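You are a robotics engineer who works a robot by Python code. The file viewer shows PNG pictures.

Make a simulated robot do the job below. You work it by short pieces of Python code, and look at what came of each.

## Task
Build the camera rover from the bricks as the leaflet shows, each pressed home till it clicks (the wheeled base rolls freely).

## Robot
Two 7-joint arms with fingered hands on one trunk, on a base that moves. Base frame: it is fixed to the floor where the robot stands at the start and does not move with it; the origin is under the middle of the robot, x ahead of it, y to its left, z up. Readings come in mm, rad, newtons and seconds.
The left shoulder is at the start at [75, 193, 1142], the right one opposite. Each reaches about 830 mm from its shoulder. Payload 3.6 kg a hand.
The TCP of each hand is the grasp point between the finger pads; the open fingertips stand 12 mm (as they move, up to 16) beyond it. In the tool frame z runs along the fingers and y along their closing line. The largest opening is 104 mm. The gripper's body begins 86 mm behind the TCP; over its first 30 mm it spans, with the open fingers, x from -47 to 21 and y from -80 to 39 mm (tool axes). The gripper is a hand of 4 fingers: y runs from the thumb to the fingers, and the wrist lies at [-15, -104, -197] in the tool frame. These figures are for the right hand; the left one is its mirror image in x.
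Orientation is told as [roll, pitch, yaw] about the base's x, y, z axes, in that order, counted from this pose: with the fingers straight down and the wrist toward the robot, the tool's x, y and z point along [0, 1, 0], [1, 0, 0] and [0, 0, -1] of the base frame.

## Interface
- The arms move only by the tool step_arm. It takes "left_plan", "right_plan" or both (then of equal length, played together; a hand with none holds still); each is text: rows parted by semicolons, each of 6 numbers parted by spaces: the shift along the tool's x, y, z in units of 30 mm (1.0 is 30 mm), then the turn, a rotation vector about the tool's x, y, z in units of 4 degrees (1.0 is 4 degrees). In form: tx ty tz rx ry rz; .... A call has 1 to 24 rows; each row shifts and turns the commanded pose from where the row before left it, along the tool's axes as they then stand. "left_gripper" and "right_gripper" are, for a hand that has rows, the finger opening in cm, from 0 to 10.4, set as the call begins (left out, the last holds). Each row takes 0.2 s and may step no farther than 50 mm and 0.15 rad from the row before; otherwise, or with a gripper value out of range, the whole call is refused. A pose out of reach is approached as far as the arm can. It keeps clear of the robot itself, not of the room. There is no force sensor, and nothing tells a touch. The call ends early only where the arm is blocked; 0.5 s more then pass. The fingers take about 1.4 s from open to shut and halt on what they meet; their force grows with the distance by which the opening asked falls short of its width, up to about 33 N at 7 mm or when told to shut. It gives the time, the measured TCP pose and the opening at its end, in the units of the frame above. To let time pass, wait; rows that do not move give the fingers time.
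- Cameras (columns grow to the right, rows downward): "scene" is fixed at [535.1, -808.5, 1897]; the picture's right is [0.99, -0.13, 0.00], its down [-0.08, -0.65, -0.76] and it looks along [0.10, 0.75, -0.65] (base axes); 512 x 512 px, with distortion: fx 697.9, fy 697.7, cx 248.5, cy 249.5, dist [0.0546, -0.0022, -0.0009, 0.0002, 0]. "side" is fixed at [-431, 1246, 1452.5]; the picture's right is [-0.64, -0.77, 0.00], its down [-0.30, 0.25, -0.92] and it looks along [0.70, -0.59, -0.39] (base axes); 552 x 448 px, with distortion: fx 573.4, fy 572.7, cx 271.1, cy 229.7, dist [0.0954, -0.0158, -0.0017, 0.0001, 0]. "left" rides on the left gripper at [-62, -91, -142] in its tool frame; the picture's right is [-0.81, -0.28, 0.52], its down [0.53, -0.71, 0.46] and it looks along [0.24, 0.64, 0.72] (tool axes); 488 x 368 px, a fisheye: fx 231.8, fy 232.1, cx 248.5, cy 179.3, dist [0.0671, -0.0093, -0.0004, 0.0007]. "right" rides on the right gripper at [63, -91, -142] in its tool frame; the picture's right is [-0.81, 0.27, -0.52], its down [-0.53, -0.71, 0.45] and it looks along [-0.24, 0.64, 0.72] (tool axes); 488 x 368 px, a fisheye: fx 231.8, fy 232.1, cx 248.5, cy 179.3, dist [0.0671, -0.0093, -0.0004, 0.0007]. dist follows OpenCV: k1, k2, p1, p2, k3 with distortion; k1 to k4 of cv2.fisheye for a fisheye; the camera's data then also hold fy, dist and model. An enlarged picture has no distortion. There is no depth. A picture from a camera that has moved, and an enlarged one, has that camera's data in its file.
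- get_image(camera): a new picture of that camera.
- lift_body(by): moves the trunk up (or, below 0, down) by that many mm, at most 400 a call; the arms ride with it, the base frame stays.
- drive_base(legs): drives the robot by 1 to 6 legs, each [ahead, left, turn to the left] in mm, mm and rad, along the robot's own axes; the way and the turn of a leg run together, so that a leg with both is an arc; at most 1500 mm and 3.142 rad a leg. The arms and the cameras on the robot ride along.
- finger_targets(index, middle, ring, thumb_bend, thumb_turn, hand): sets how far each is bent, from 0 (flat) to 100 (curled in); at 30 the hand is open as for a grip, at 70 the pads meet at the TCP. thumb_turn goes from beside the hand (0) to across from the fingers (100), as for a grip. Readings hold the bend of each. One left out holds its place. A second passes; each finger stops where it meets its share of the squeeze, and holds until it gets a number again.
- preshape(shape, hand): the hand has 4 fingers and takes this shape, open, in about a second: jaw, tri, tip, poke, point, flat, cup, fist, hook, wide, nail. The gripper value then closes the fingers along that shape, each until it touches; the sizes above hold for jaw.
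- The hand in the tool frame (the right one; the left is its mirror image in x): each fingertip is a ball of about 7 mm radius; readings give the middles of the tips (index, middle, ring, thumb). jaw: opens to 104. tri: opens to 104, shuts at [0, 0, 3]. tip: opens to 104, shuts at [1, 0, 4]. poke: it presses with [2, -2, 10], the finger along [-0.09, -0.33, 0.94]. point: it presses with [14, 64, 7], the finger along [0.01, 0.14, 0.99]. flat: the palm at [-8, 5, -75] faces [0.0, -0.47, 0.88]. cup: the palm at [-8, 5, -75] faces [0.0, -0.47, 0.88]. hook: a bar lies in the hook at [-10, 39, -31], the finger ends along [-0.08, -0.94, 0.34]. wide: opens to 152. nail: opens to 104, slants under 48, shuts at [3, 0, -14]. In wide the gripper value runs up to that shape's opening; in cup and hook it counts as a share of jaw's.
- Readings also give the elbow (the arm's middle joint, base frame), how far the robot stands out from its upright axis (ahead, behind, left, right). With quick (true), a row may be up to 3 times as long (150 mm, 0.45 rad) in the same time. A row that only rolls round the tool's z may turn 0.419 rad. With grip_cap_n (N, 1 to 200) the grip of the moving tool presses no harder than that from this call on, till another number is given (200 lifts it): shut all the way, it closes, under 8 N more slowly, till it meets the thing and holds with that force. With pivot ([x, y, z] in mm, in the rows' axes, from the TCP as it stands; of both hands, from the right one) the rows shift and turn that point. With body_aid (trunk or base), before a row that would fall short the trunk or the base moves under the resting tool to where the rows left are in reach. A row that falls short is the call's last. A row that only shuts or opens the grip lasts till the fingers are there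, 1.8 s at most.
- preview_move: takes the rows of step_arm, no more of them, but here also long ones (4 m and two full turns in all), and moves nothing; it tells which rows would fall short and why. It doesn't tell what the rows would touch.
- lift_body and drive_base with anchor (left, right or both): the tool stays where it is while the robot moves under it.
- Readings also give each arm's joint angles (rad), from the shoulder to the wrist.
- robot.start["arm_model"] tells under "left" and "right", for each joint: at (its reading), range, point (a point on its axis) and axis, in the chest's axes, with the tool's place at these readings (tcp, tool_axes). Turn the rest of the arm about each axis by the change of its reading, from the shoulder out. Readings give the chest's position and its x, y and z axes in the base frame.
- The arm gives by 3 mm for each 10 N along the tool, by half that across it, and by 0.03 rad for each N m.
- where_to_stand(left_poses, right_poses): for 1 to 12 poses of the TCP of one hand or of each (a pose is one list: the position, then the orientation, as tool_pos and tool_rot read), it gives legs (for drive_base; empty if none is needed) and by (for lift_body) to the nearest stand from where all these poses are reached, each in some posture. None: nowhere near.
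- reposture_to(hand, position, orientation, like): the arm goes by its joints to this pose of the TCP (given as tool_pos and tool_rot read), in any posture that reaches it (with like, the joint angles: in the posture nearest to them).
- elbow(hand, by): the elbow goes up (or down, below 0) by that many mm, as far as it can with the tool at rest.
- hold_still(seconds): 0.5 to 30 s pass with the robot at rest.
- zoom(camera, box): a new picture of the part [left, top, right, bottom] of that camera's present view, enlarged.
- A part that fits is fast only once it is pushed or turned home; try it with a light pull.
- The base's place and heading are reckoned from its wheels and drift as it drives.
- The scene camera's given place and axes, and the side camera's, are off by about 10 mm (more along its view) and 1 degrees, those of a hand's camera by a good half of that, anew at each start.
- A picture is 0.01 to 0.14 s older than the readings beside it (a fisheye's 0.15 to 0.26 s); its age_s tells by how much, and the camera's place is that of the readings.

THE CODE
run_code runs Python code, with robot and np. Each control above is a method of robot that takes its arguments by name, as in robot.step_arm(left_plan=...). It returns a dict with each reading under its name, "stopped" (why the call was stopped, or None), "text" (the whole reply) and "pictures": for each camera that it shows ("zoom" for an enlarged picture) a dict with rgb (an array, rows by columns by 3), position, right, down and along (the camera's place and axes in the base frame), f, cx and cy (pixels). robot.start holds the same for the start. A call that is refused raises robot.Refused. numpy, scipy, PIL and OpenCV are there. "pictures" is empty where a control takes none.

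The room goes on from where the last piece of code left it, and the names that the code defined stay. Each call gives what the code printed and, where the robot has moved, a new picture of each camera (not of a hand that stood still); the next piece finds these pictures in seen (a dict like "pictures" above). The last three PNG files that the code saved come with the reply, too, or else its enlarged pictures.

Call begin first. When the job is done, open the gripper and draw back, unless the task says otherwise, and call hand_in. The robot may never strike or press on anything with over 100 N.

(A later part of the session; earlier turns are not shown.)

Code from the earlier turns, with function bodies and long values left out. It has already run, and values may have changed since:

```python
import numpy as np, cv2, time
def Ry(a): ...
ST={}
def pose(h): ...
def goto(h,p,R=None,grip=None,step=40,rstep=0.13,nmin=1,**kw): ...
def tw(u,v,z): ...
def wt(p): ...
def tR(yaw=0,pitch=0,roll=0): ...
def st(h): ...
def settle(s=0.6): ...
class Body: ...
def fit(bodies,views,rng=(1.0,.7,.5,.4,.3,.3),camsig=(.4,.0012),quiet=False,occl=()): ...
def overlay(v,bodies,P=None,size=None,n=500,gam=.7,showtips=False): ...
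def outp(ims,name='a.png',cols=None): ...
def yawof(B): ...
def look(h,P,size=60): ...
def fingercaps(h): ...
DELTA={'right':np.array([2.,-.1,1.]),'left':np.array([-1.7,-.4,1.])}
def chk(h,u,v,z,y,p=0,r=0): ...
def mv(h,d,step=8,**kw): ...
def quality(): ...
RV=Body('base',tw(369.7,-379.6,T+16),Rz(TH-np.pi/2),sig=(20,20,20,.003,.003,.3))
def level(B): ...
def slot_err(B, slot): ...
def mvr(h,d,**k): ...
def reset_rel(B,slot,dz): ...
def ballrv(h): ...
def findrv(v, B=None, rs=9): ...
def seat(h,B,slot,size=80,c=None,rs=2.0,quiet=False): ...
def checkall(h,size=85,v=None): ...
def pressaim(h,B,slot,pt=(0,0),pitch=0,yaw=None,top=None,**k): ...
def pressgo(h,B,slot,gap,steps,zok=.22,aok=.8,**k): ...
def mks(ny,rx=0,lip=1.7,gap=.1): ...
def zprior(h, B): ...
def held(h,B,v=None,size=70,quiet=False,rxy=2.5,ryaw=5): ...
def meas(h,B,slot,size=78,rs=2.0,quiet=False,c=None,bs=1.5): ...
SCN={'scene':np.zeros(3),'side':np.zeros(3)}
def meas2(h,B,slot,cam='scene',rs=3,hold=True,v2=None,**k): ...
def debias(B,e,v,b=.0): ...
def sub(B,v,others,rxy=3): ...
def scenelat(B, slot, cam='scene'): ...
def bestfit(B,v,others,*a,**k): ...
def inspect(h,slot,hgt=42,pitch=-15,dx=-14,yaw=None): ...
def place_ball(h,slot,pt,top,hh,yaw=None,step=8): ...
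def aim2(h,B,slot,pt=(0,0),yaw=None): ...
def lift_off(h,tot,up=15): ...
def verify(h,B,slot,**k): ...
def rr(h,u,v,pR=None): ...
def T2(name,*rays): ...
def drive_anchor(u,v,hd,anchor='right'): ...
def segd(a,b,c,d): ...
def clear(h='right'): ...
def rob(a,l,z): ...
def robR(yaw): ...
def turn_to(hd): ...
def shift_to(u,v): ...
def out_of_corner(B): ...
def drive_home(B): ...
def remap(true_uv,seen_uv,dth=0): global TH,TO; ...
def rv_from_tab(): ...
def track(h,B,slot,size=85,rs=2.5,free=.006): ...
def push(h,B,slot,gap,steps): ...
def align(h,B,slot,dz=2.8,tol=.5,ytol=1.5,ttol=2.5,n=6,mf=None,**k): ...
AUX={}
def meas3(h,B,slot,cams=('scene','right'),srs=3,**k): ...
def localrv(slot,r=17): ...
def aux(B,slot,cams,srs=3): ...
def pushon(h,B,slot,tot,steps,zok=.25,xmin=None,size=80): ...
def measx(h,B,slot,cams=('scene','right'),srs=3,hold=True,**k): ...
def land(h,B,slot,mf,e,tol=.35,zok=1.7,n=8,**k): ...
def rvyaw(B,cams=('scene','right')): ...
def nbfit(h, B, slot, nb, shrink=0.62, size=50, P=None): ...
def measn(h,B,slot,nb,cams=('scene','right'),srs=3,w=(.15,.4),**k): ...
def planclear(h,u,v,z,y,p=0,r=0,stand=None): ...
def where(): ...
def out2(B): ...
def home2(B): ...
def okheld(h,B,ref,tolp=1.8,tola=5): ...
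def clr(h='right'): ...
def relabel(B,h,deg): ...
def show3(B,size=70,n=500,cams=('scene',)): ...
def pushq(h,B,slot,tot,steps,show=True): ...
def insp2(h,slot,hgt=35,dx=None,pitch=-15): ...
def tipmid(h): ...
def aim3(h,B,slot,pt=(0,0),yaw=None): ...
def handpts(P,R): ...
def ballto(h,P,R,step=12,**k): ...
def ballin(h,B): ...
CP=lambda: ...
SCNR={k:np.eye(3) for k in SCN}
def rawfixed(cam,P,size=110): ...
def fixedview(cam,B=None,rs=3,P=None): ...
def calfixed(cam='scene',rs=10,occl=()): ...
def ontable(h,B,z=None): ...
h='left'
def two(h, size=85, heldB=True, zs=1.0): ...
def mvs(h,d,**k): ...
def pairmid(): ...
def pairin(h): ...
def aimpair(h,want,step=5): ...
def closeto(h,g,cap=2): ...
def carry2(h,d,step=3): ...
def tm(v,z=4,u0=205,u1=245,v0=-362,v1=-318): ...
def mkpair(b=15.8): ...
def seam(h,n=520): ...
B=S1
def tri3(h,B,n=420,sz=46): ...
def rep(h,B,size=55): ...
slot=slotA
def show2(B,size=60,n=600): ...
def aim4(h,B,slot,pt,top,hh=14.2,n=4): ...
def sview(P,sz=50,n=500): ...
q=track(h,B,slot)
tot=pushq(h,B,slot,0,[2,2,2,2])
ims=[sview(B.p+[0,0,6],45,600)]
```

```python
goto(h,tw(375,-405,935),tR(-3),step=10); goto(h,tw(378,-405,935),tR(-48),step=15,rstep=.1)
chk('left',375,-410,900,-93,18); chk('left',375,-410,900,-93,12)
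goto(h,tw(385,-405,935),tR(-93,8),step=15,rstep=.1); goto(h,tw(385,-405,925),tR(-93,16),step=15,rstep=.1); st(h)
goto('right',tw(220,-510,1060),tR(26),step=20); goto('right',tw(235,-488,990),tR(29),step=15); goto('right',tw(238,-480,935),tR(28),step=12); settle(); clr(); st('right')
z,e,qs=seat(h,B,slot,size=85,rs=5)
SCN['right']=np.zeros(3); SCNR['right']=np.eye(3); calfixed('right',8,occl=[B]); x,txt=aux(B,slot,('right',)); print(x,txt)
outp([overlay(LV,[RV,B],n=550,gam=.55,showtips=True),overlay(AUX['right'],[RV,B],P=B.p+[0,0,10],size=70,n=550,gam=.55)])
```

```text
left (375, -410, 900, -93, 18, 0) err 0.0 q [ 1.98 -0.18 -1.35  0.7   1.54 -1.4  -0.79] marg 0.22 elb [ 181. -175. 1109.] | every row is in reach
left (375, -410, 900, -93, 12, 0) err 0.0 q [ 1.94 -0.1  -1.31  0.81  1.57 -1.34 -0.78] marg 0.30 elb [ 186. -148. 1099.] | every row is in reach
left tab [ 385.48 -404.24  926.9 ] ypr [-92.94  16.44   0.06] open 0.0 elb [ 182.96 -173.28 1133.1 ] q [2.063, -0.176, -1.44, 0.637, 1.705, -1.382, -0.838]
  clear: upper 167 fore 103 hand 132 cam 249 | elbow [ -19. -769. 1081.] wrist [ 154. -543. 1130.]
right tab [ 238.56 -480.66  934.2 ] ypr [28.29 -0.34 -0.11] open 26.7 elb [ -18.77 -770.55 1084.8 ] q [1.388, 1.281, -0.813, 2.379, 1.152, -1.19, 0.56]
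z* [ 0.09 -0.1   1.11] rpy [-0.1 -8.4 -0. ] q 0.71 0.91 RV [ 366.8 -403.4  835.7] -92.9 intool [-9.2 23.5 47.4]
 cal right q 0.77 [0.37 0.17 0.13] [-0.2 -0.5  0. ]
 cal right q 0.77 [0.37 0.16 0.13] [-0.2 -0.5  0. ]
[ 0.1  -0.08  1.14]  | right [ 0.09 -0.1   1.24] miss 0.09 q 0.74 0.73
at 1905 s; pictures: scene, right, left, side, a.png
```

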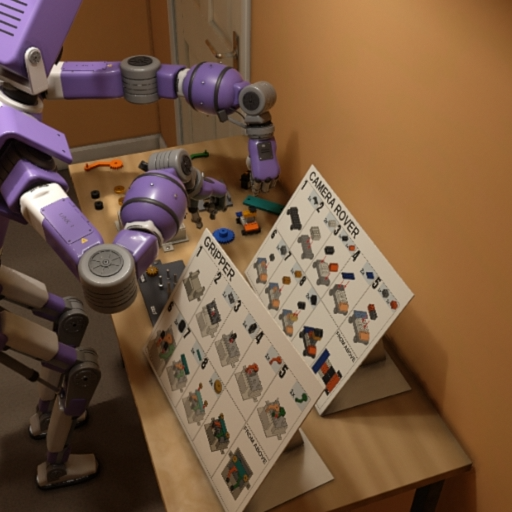

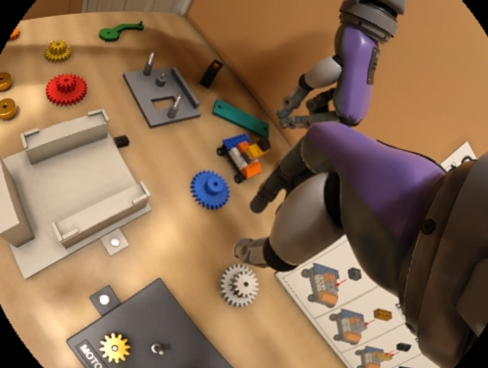

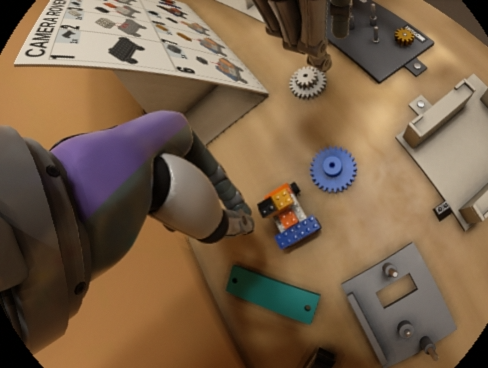

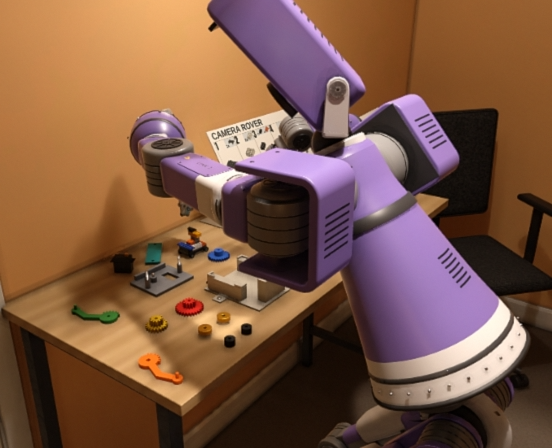

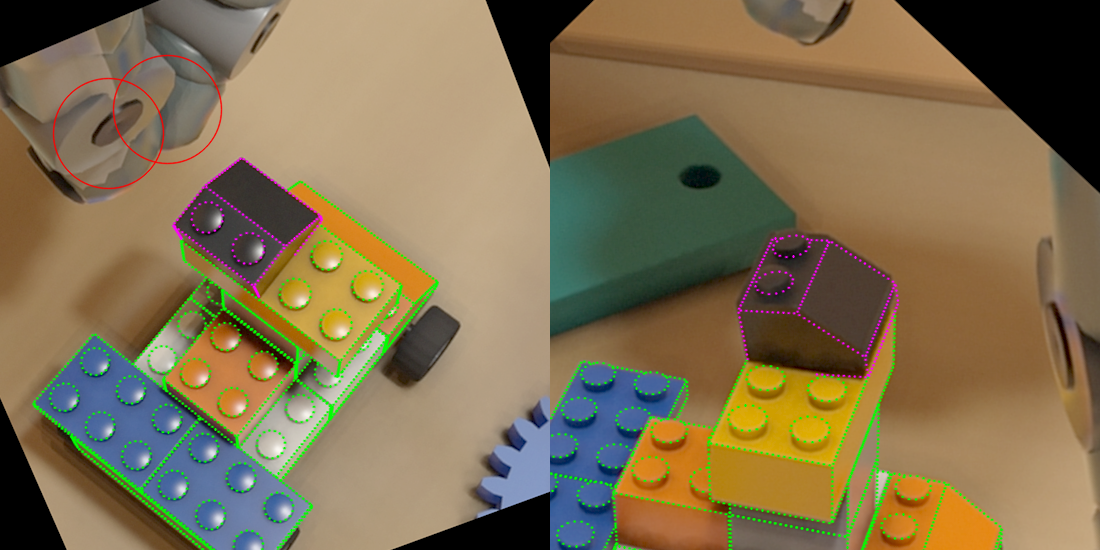

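```python
def tiprv(h,k=0):
    p,R=pose(h); return RV.R.T@(p+R@(np.array(ST[h+'_fingertips'][k])+DELTA[h])-RV.p)
def rview(P,sz=50,n=500): P=P-SCN['right']; return look('right',P,sz+25).virt(P,sz,n,.55).rgb
def aimtip(h,B,slot,tg,k=0,n=4,tol=.5):
    for i in range(n):
        d=slot+np.array(tg)-tiprv(h,k)
        if abs(d[:2]).max()<tol and abs(d[2])<.9: break
        mvr(h,d if abs(d).max()>1.5 else d*.8,step=5); q=track(h,B,slot); assert q>.45,q
    print('index',(tiprv(h,0)-slot).round(1),'thumb',(tiprv(h,3)-slot).round(1),ST[h+'_fingertips'][0],ST[h+'_fingertips'][3])
aimtip(h,B,slot,(2.7,0,32),n=1); aimtip(h,B,slot,(2.7,0,23.5))
outp([overlay(LV,[RV,B],P=B.p+[0,0,8],size=55,n=500,gam=.55,showtips=True),rview(B.p+[0,0,9],45),sview(B.p+[0,0,9],45)],cols=3)
```

```text
index [ 3.5  0.3 30.9] thumb [-5.1  2.4 35.3] [-2.1, 3.5, 4.5] [0.0, -6.0, 2.7]
index [ 2.5 -0.4 23.5] thumb [-6.1  1.7 27.8] [-2.1, 3.5, 4.5] [0.0, -6.0, 2.7]
at 1910 s; pictures: scene, left, side, a.png
```

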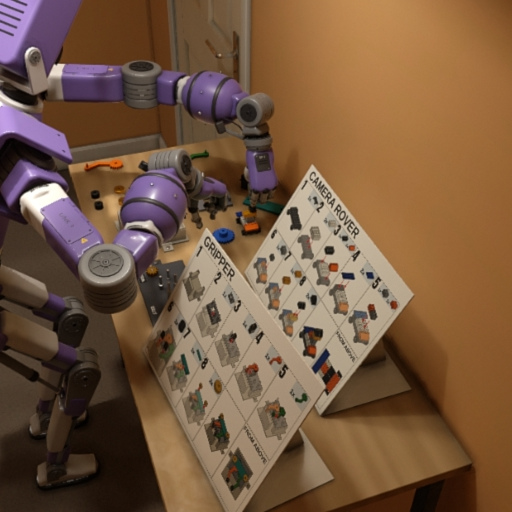

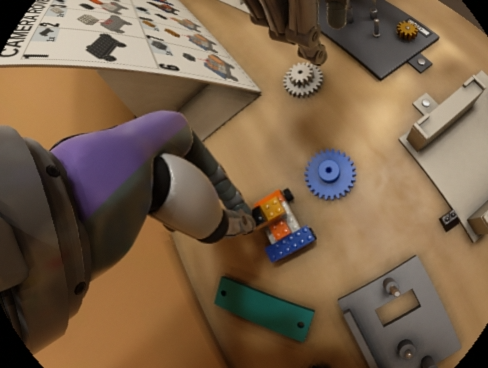

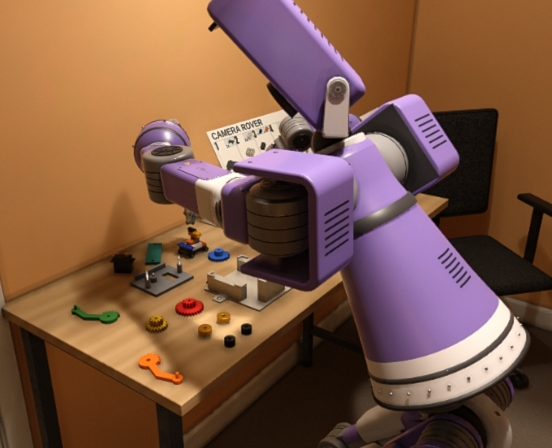

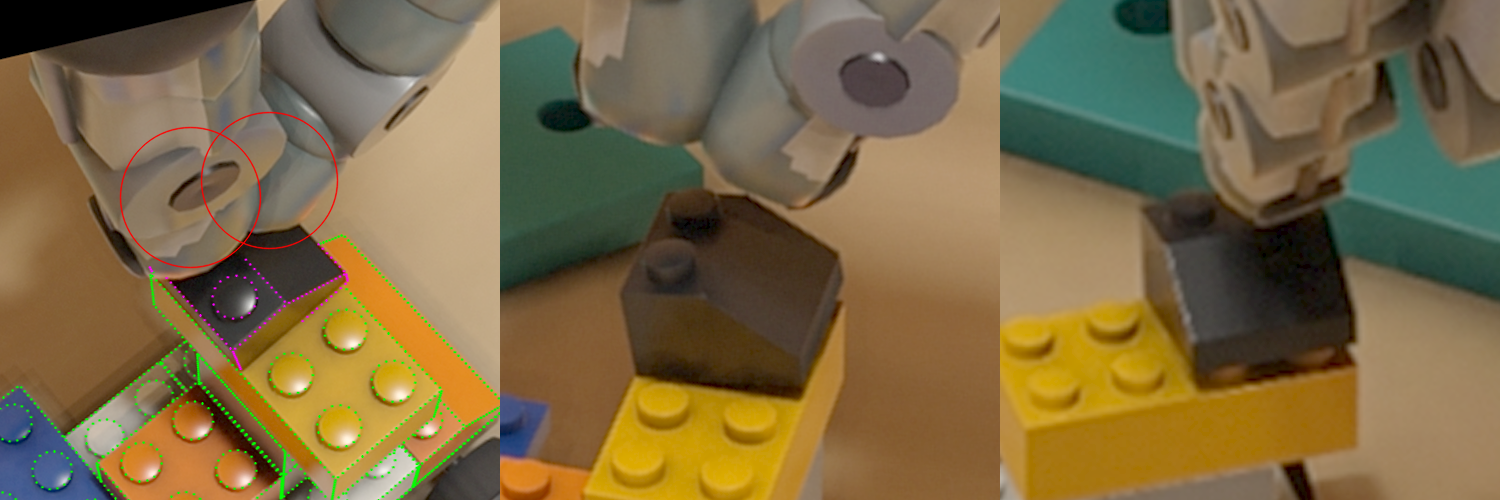

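```python
def pushr(h,B,slot,tot,steps,maxdx=2.2,k=0):
    ims=[]; b0=tiprv(h,k); bb0=ballrv(h)
    for d in steps:
        mv(h,(0,0,-d),step=1.5); tot+=d; q=track(h,B,slot,free=.05); tilt=np.degrees(np.arccos(min(1,RV.R[2,2]))); b=tiprv(h,k); bb=ballrv(h); t=ST[h+'_fingertips']
        print(tot,'tip',(b-slot).round(1),'hand',(bb-slot).round(1),'q %.2f tilt %.1f'%(q,tilt),'RV',wt(RV.p).round(1),t[0],t[3])
        ims.append(rview(RV.p+RV.R@(slot+[0,0,8]),42,400))
        if q<.42 or tilt>2. or abs(bb-bb0)[:2].max()>maxdx or ST['last']['stopped']: print('drift'); break
    level(RV); outp(ims,cols=min(4,len(ims))); return tot
tot=pushr(h,B,slot,-4.5,[3,1.5,1.2,1.2])
```

```text
-1.5 tip [ 2.9  0.5 20.1] hand [-0.   1.6 22.5] q 0.74 tilt 0.4 RV [ 366.  -401.8  836.1] [-2.1, 3.5, 4.5] [0.0, -6.0, 2.7]
0.0 tip [ 2.8  0.5 18.3] hand [-0.2  1.6 20.7] q 0.72 tilt 0.4 RV [ 366.3 -403.2  836. ] [-2.1, 3.5, 4.5] [0.0, -6.0, 2.7]
1.2 tip [ 3.1  0.5 17. ] hand [ 0.1  1.6 19.4] q 0.72 tilt 0.4 RV [ 366.2 -402.7  835.2] [-2.1, 3.5, 4.5] [0.0, -6.0, 2.7]
2.4 tip [ 3.   0.4 16.2] hand [ 0.1  1.5 18.6] q 0.73 tilt 0.3 RV [ 365.6 -402.6  835.2] [-2.1, 3.5, 4.5] [0.0, -6.0, 2.7]
at 1914 s; pictures: scene, left, side, a.png
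```

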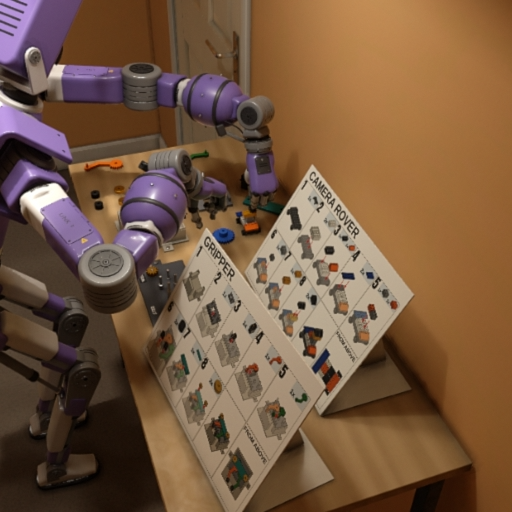

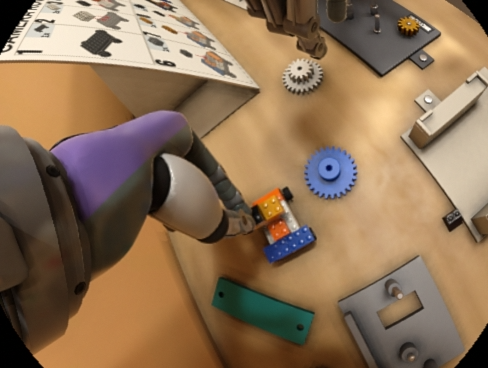

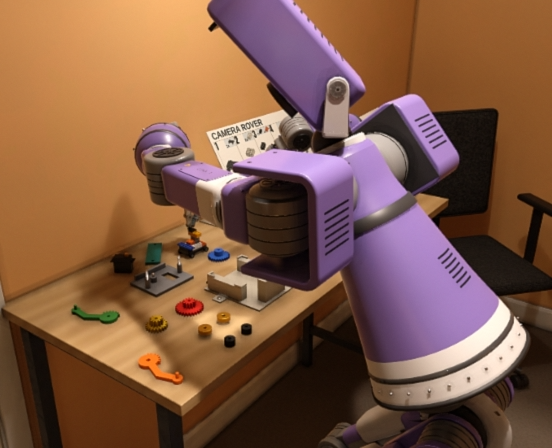

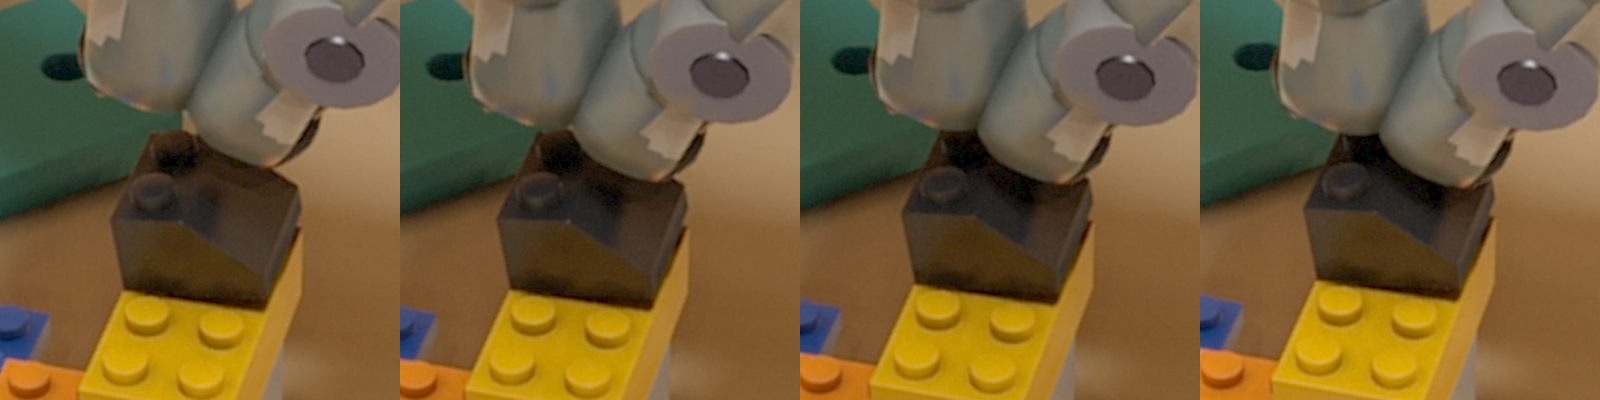

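```python
tot=pushr(h,B,slot,tot,[1.5,1.5,1.5,1.5],maxdx=3.2)
```

```text
3.9 tip [ 3.5  0.3 15. ] hand [ 0.6  1.4 17.4] q 0.75 tilt 0.3 RV [ 366.4 -401.8  835.5] [-2.1, 3.5, 4.5] [-0.4, -7.0, 3.1]
5.4 tip [ 4.7  0.3 13.8] hand [ 1.7  1.5 16.2] q 0.76 tilt 0.4 RV [ 367.  -401.   835.9] [-2.1, 3.5, 4.5] [-0.4, -7.0, 3.1]
6.9 tip [ 5.2  0.3 13.3] hand [ 2.2  1.4 15.7] q 0.77 tilt 0.4 RV [ 367.2 -400.8  836. ] [-2.1, 3.5, 4.5] [-0.4, -7.0, 3.1]
8.4 tip [ 4.7  1.4 13.4] hand [ 2.7  1.5 15.2] q 0.77 tilt 0.4 RV [ 367.6 -400.7  836.5] [-1.1, 2.4, 4.2] [-0.4, -7.0, 3.1]
at 1918 s; pictures: scene, left, side, a.png
```

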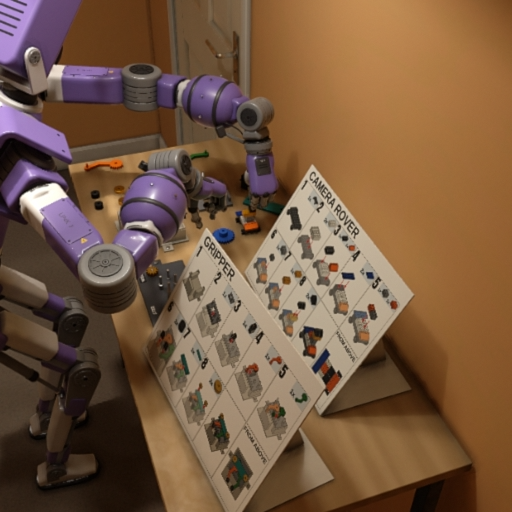

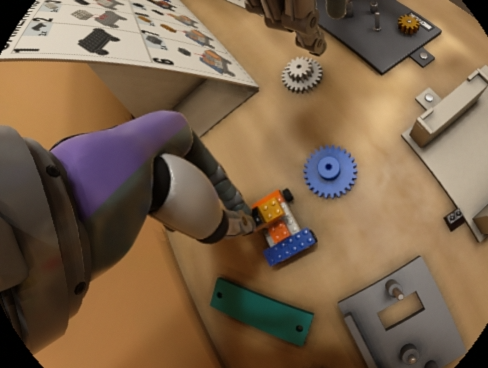

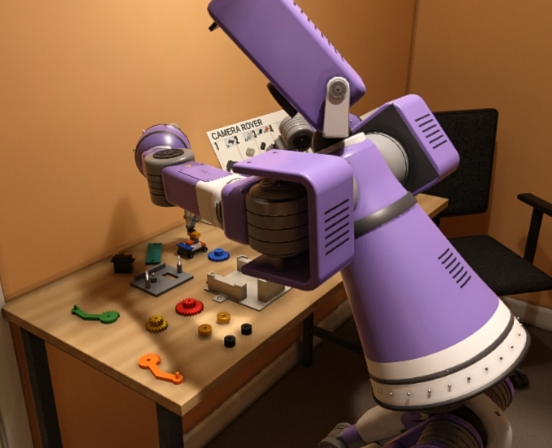

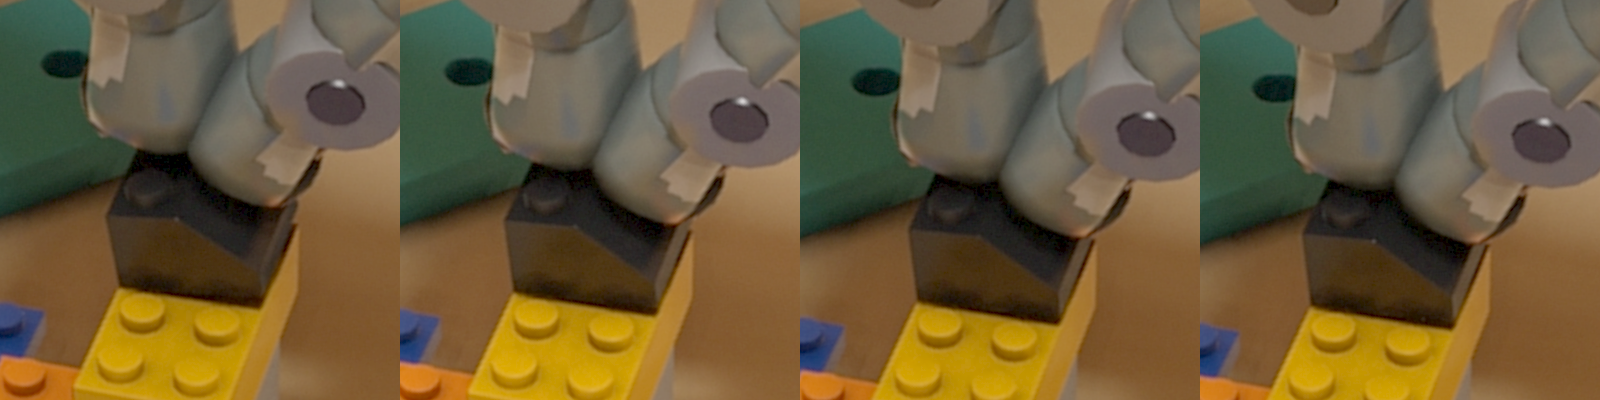

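```python
def sidefit(B,slot,cam='right',pitches=(-8,-4,0,4)):
    v=fixedview(cam,None,3,P=RV.p+[0,0,8+slot[2]*.5]); v.sig=(1e-3,1e-6); v.caps=fingercaps('left')+fingercaps('right')
    X,Y=localrv(slot); pr,qr=sub(X,v,[B,Y],rxy=1.2); d=pr-RV.p; best=None
    for pt in pitches:
        for z in (0.,.6,1.2):
            C=Body(B.parts,RV.p+d+RV.R@(slot+[0,0,z]),RV.R@Ry(np.radians(pt)),(.12,.12,1.,.02,.08,.01)); fit([C],[v],rng=(.6,.5,.4,.3),quiet=True,occl=[RV]); q=quality()
            if best is None or q>best[0]: best=(q,C)
    q,C=best; C.p=C.p-d; e=slot_err(C,slot); print('side',cam,e.round(2),'q %.2f %.2f'%(q,qr)); B.p,B.R=C.p,C.R; v.pos=v.pos-d; AUX[cam]=v; return e
e=sidefit(B,slot); outp([overlay(AUX['right'],[RV,B],P=B.p+[0,0,4],size=40,n=600,gam=.5),sview(B.p+[0,0,4],40,600)])
```

```text
side right [ 0.   -0.01  0.3  -1.5  -0.37  0.06] q 0.63 0.64
at 1918 s; pictures: a.png
```

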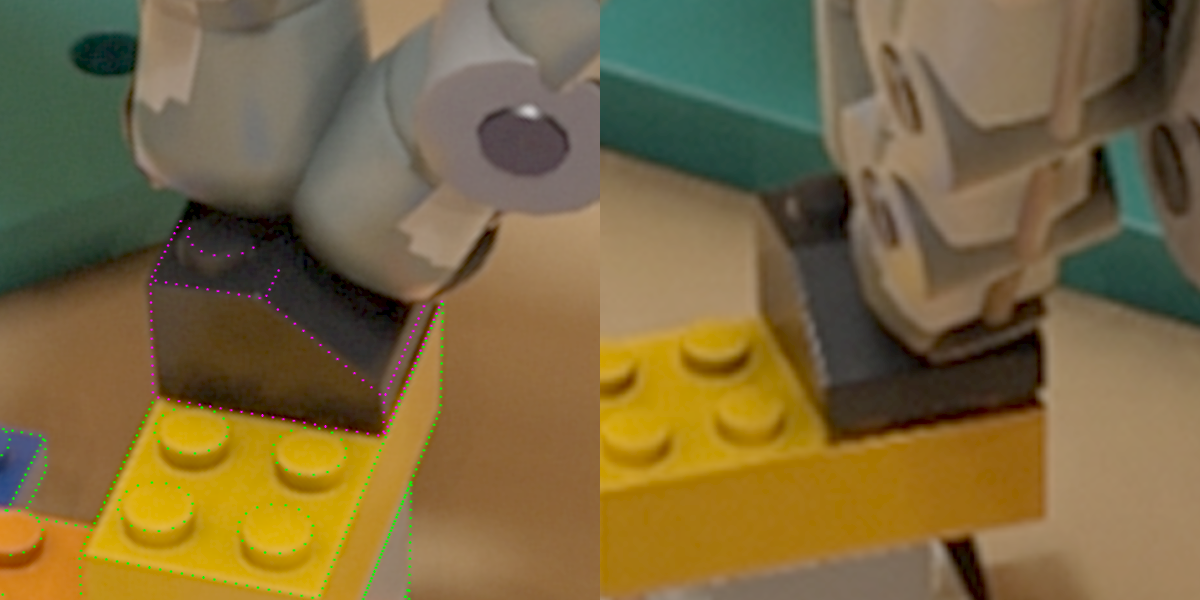

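```python
ims=[]
for d in (1.5,1.5,1.5):
    bb0=ballrv(h); mv(h,(0,0,-d),step=1.5); tot+=d; q=track(h,B,slot,free=.05); tilt=np.degrees(np.arccos(min(1,RV.R[2,2]))); bb=ballrv(h); t=ST[h+'_fingertips']
    print(tot,'hand',(bb-slot).round(1),'q %.2f tilt %.1f'%(q,tilt),'RV',wt(RV.p).round(1),t[0],t[3]); level(RV)
    e=sidefit(B,slot,pitches=(-3,0,3)); ims.append((rview(B.p+[0,0,4],40,420),sview(B.p+[0,0,4],40,420)))
    if q<.42 or tilt>2 or abs(bb-bb0)[:2].max()>1.8 or e[2]<-.05: break
outp([a for a,b in ims]+[b for a,b in ims],cols=len(ims))
```

```text
9.9 hand [ 3.1  1.3 15. ] q 0.77 tilt 0.4 RV [ 367.6 -400.9  836.4] [-1.1, 2.4, 4.2] [-0.4, -7.0, 3.1]
side right [ 0.04  0.   -0.01 -3.69 -2.62  0.28] q 0.65 0.63
11.4 hand [ 3.4  1.3 14.7] q 0.76 tilt 0.5 RV [ 366.9 -398.3  836.5] [-1.1, 2.4, 4.2] [-0.4, -7.0, 3.1]
side right [-0.01 -0.   -0.05 -2.94 -0.12  0.1 ] q 0.65 0.62
12.9 hand [ 3.5  1.4 14.4] q 0.78 tilt 0.3 RV [ 366.9 -398.2  836.5] [-1.1, 2.4, 4.2] [-0.4, -7.0, 3.1]
side right [ 0.02  0.   -0.05 -2.96  0.26  0.16] q 0.67 0.61
at 1921 s; pictures: scene, side, a.png
```

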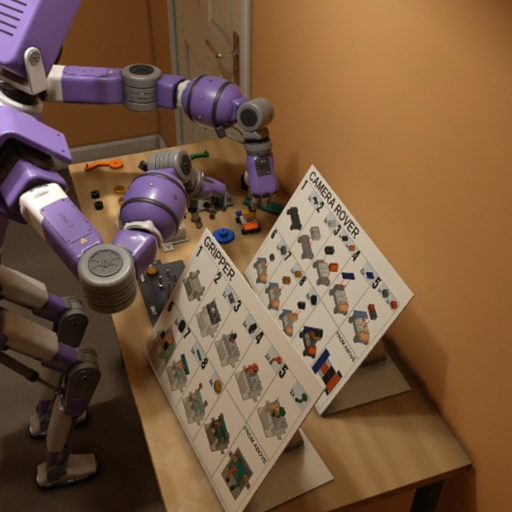

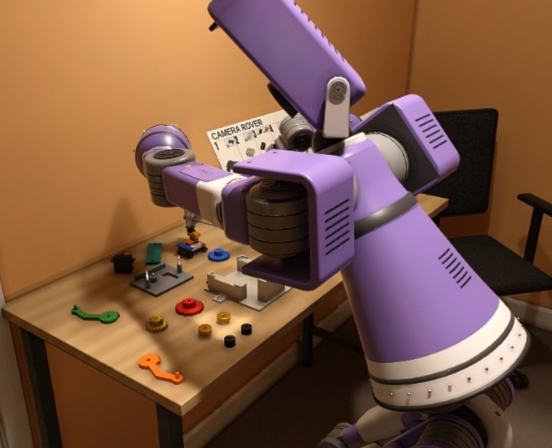

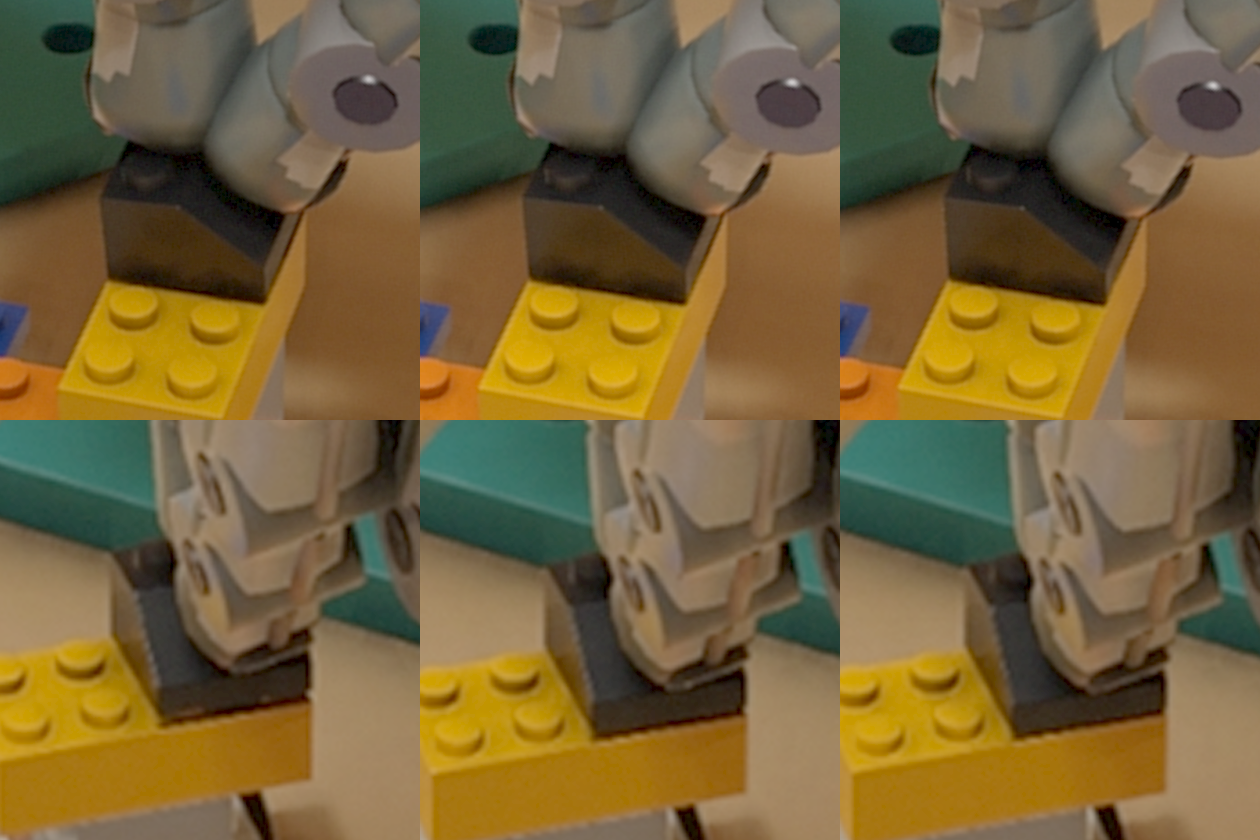

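```python
lift_off(h,tot,up=20); goto(h,tw(392,-403,925),tR(-93,0),step=10); settle()
reset_rel(B,slot,0.); z,e,qs=seat(h,B,slot,size=85,rs=5); x,txt=aux(B,slot,('scene','right')); print(x,txt)
outp([overlay(LV,[RV,B],P=B.p,size=50,n=500,gam=.55),rview(B.p+[0,0,0],45),sview(B.p+[0,0,0],45)],cols=3)
```

```text
z* [ 0.02 -0.05  0.61] rpy [-0.8 -1.8 -0.3] q 0.77 0.84 RV [ 368.3 -398.2  835.1] -92.7 intool [-15.    8.5  53.1]
[ 0.16 -0.03  0.35]  | scene [ 0.17 -0.09  0.36] miss 0.21 q 0.80 0.55 | right [ 0.12 -0.02  0.42] miss 0.08 q 0.79 0.76
at 1928 s; pictures: scene, left, side, a.png
```

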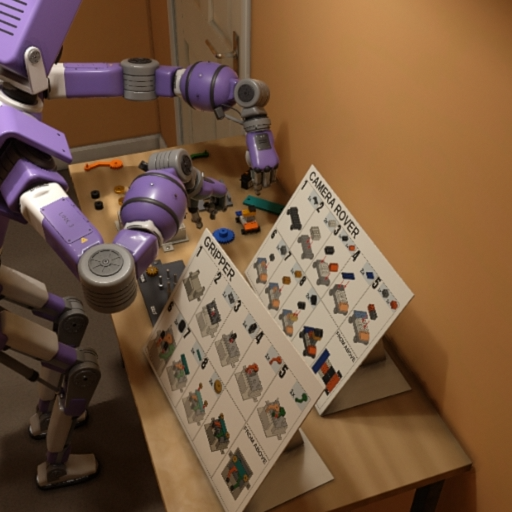

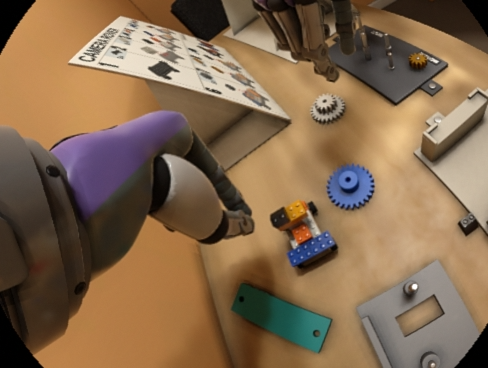

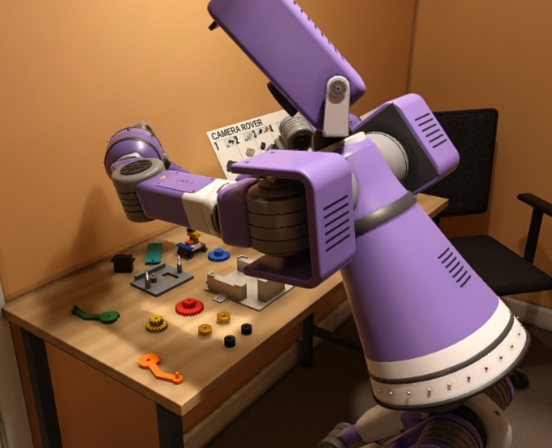

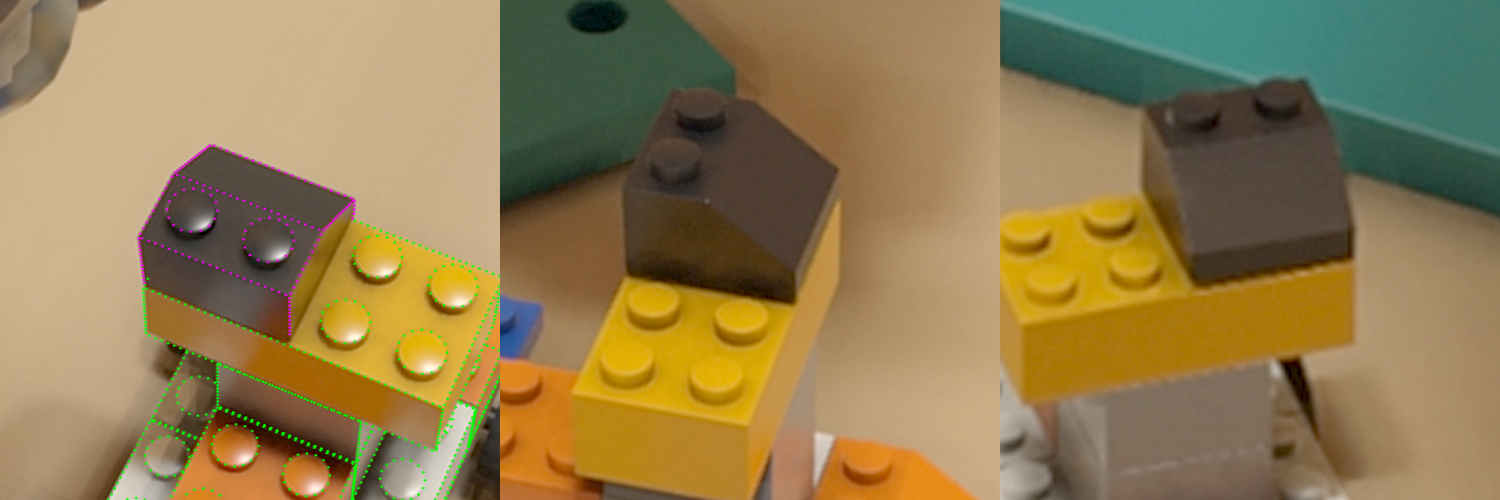

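```python
goto(h,tw(380,-405,920),tR(-93,20),step=10,rstep=.1); settle(); q=track(h,B,slot,rs=4); print(q)
aimtip(h,B,slot,(5,-2.2,29),n=1); aimtip(h,B,slot,(5,-2.2,20),tol=.55)
outp([overlay(LV,[RV,B],P=B.p+[0,0,8],size=55,n=500,gam=.55,showtips=True),rview(B.p+[0,0,7],45),sview(B.p+[0,0,7],45)],cols=3)
```

```text
0.7170103092783505
index [ 3.8 -2.6 28.4] thumb [-4.7 -1.9 32.6] [-1.1, 2.4, 4.2] [-0.4, -7.0, 3.1]
index [ 5.3 -2.7 20.2] thumb [-3.2 -2.  24.4] [-1.1, 2.4, 4.2] [-0.4, -7.0, 3.1]
at 1935 s; pictures: scene, left, side, a.png
```

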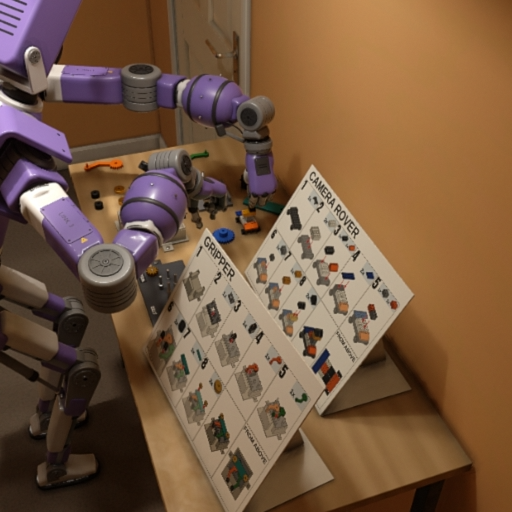

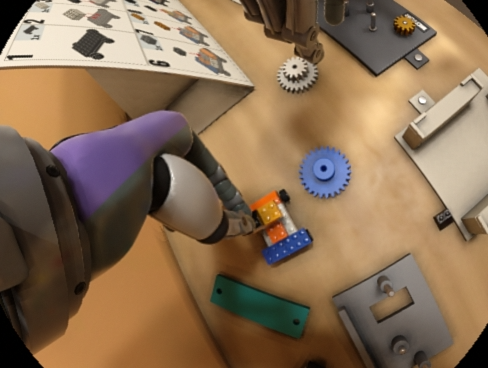

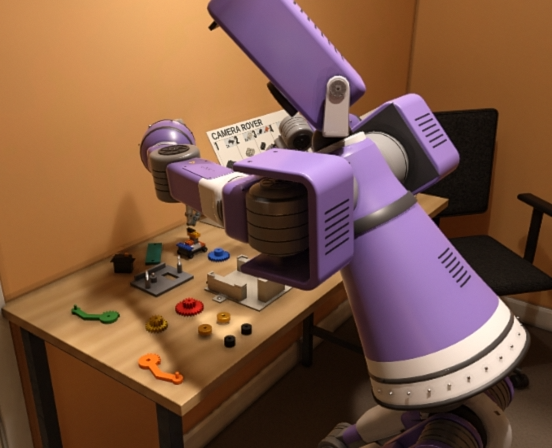

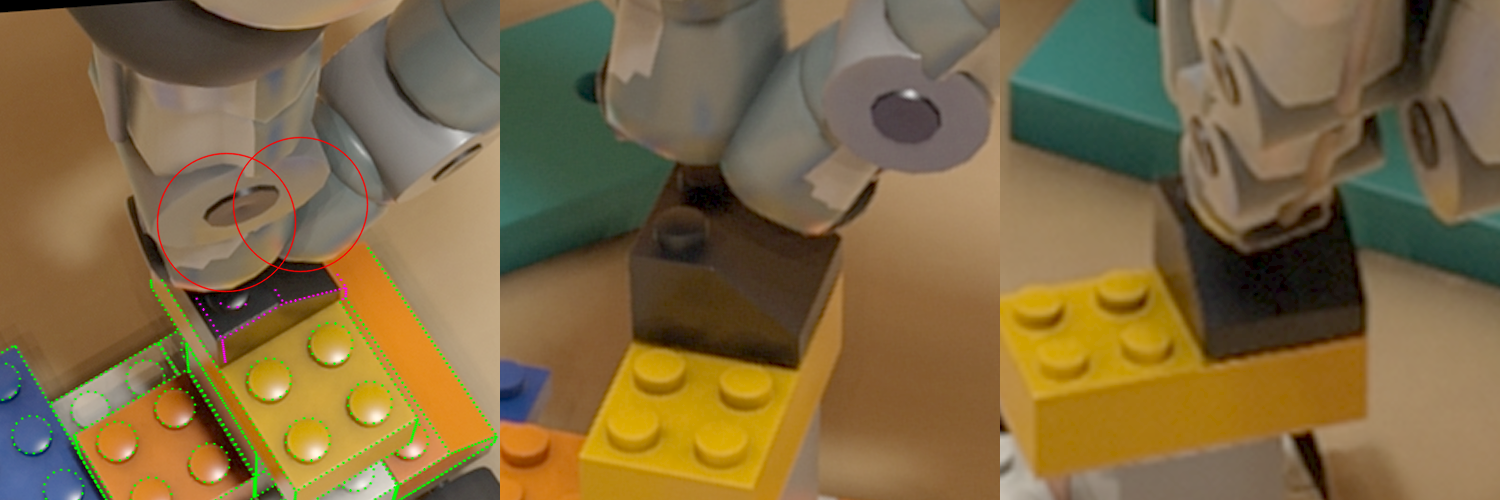

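```python
tot=pushr(h,B,slot,-4.5,[3,1.5,2,2,2,2,2,2],maxdx=2.8)
```

```text
-1.5 tip [ 5.6 -2.  17. ] hand [ 3.7 -1.9 18.9] q 0.74 tilt 0.3 RV [ 367.2 -399.2  836.5] [-1.1, 2.4, 4.2] [-0.4, -7.0, 3.1]
0.0 tip [ 5.6 -1.9 16.1] hand [ 3.8 -1.8 18. ] q 0.73 tilt 0.1 RV [ 368.1 -398.2  836.4] [-1.1, 2.4, 4.2] [-0.4, -7.0, 3.1]
2.0 tip [ 5.4 -2.  14.1] hand [ 3.6 -1.9 16. ] q 0.76 tilt 0.3 RV [ 367.6 -398.1  835.6] [-1.1, 2.4, 4.2] [-0.4, -7.0, 3.1]
4.0 tip [ 5.6 -2.8 13. ] hand [ 3.7 -2.7 14.9] q 0.75 tilt 0.5 RV [ 367.4 -399.8  834.7] [-1.1, 2.4, 4.2] [1.2, -6.0, 2.8]
6.0 tip [ 6.2 -2.9 12.1] hand [ 4.4 -2.8 14. ] q 0.75 tilt 0.4 RV [ 366.9 -399.3  835.6] [-1.1, 2.4, 4.2] [1.2, -6.0, 2.8]
8.0 tip [ 6.5 -2.9 11.8] hand [ 4.7 -2.8 13.7] q 0.73 tilt 0.4 RV [ 366.9 -399.   835.5] [-1.1, 2.4, 4.2] [0.4, -7.4, 3.0]
10.0 tip [ 6.6 -3.1 11.7] hand [ 4.7 -3.  13.7] q 0.76 tilt 0.3 RV [ 368.1 -397.5  836.2] [-1.1, 2.4, 4.2] [0.4, -7.4, 3.0]
12.0 tip [ 6.9 -3.4 11.3] hand [ 5.1 -3.3 13.3] q 0.74 tilt 0.2 RV [ 367.1 -399.3  835.4] [-1.1, 2.4, 4.2] [0.6, -7.4, 2.7]
at 1944 s; pictures: scene, left, side, a.png
```

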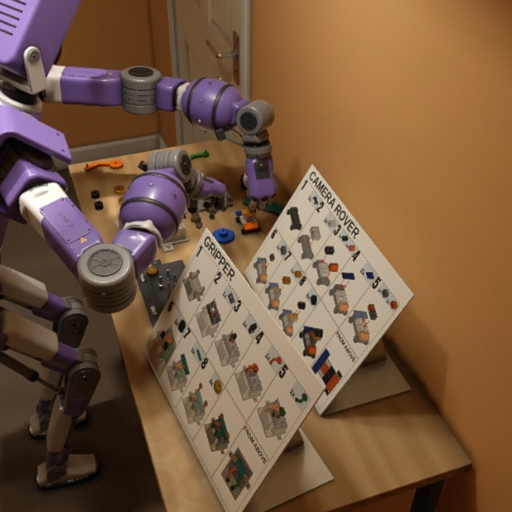

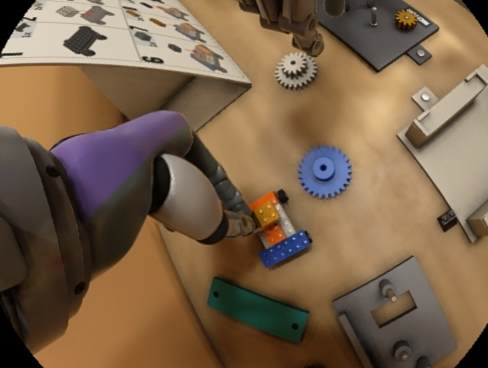

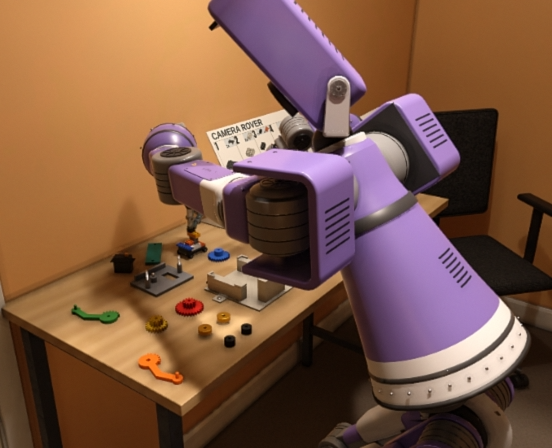

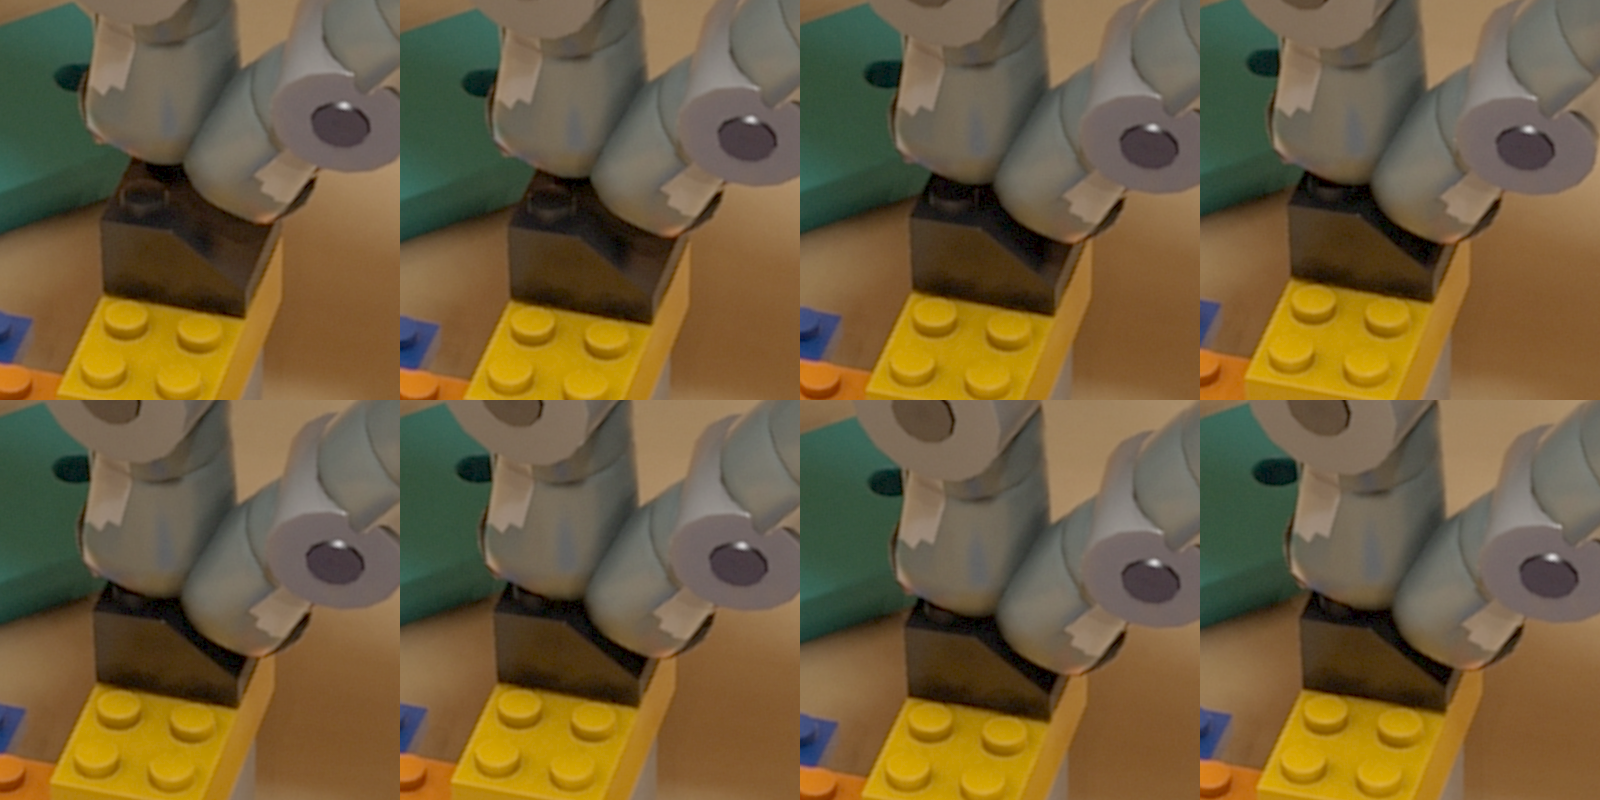

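```python
ims=[sview(B.p+[0,0,2],40,450)]
lift_off(h,tot,up=20); goto(h,tw(392,-403,925),tR(-93,0),step=10); settle()
reset_rel(B,slot,0.); z,e,qs=seat(h,B,slot,size=85,rs=5); x,txt=aux(B,slot,('scene','right')); print(x,txt)
outp(ims+[overlay(LV,[RV,B],P=B.p,size=40,n=450,gam=.55),rview(B.p+[0,0,0],40,450),sview(B.p+[0,0,0],40,450)],cols=2)
```

```text
z* [ 0.01 -0.03  0.43] rpy [ 0.6 -1.4 -0.3] q 0.77 0.85 RV [ 367.6 -398.5  834.8] -92.7 intool [-14.5   5.1  51.5]
[ 0.17 -0.    0.14]  | scene [ 0.18 -0.08  0.12] miss 0.27 q 0.80 0.57 | right [0.12 0.   0.23] miss 0.08 q 0.81 0.77
at 1952 s; pictures: scene, left, side, a.png
```

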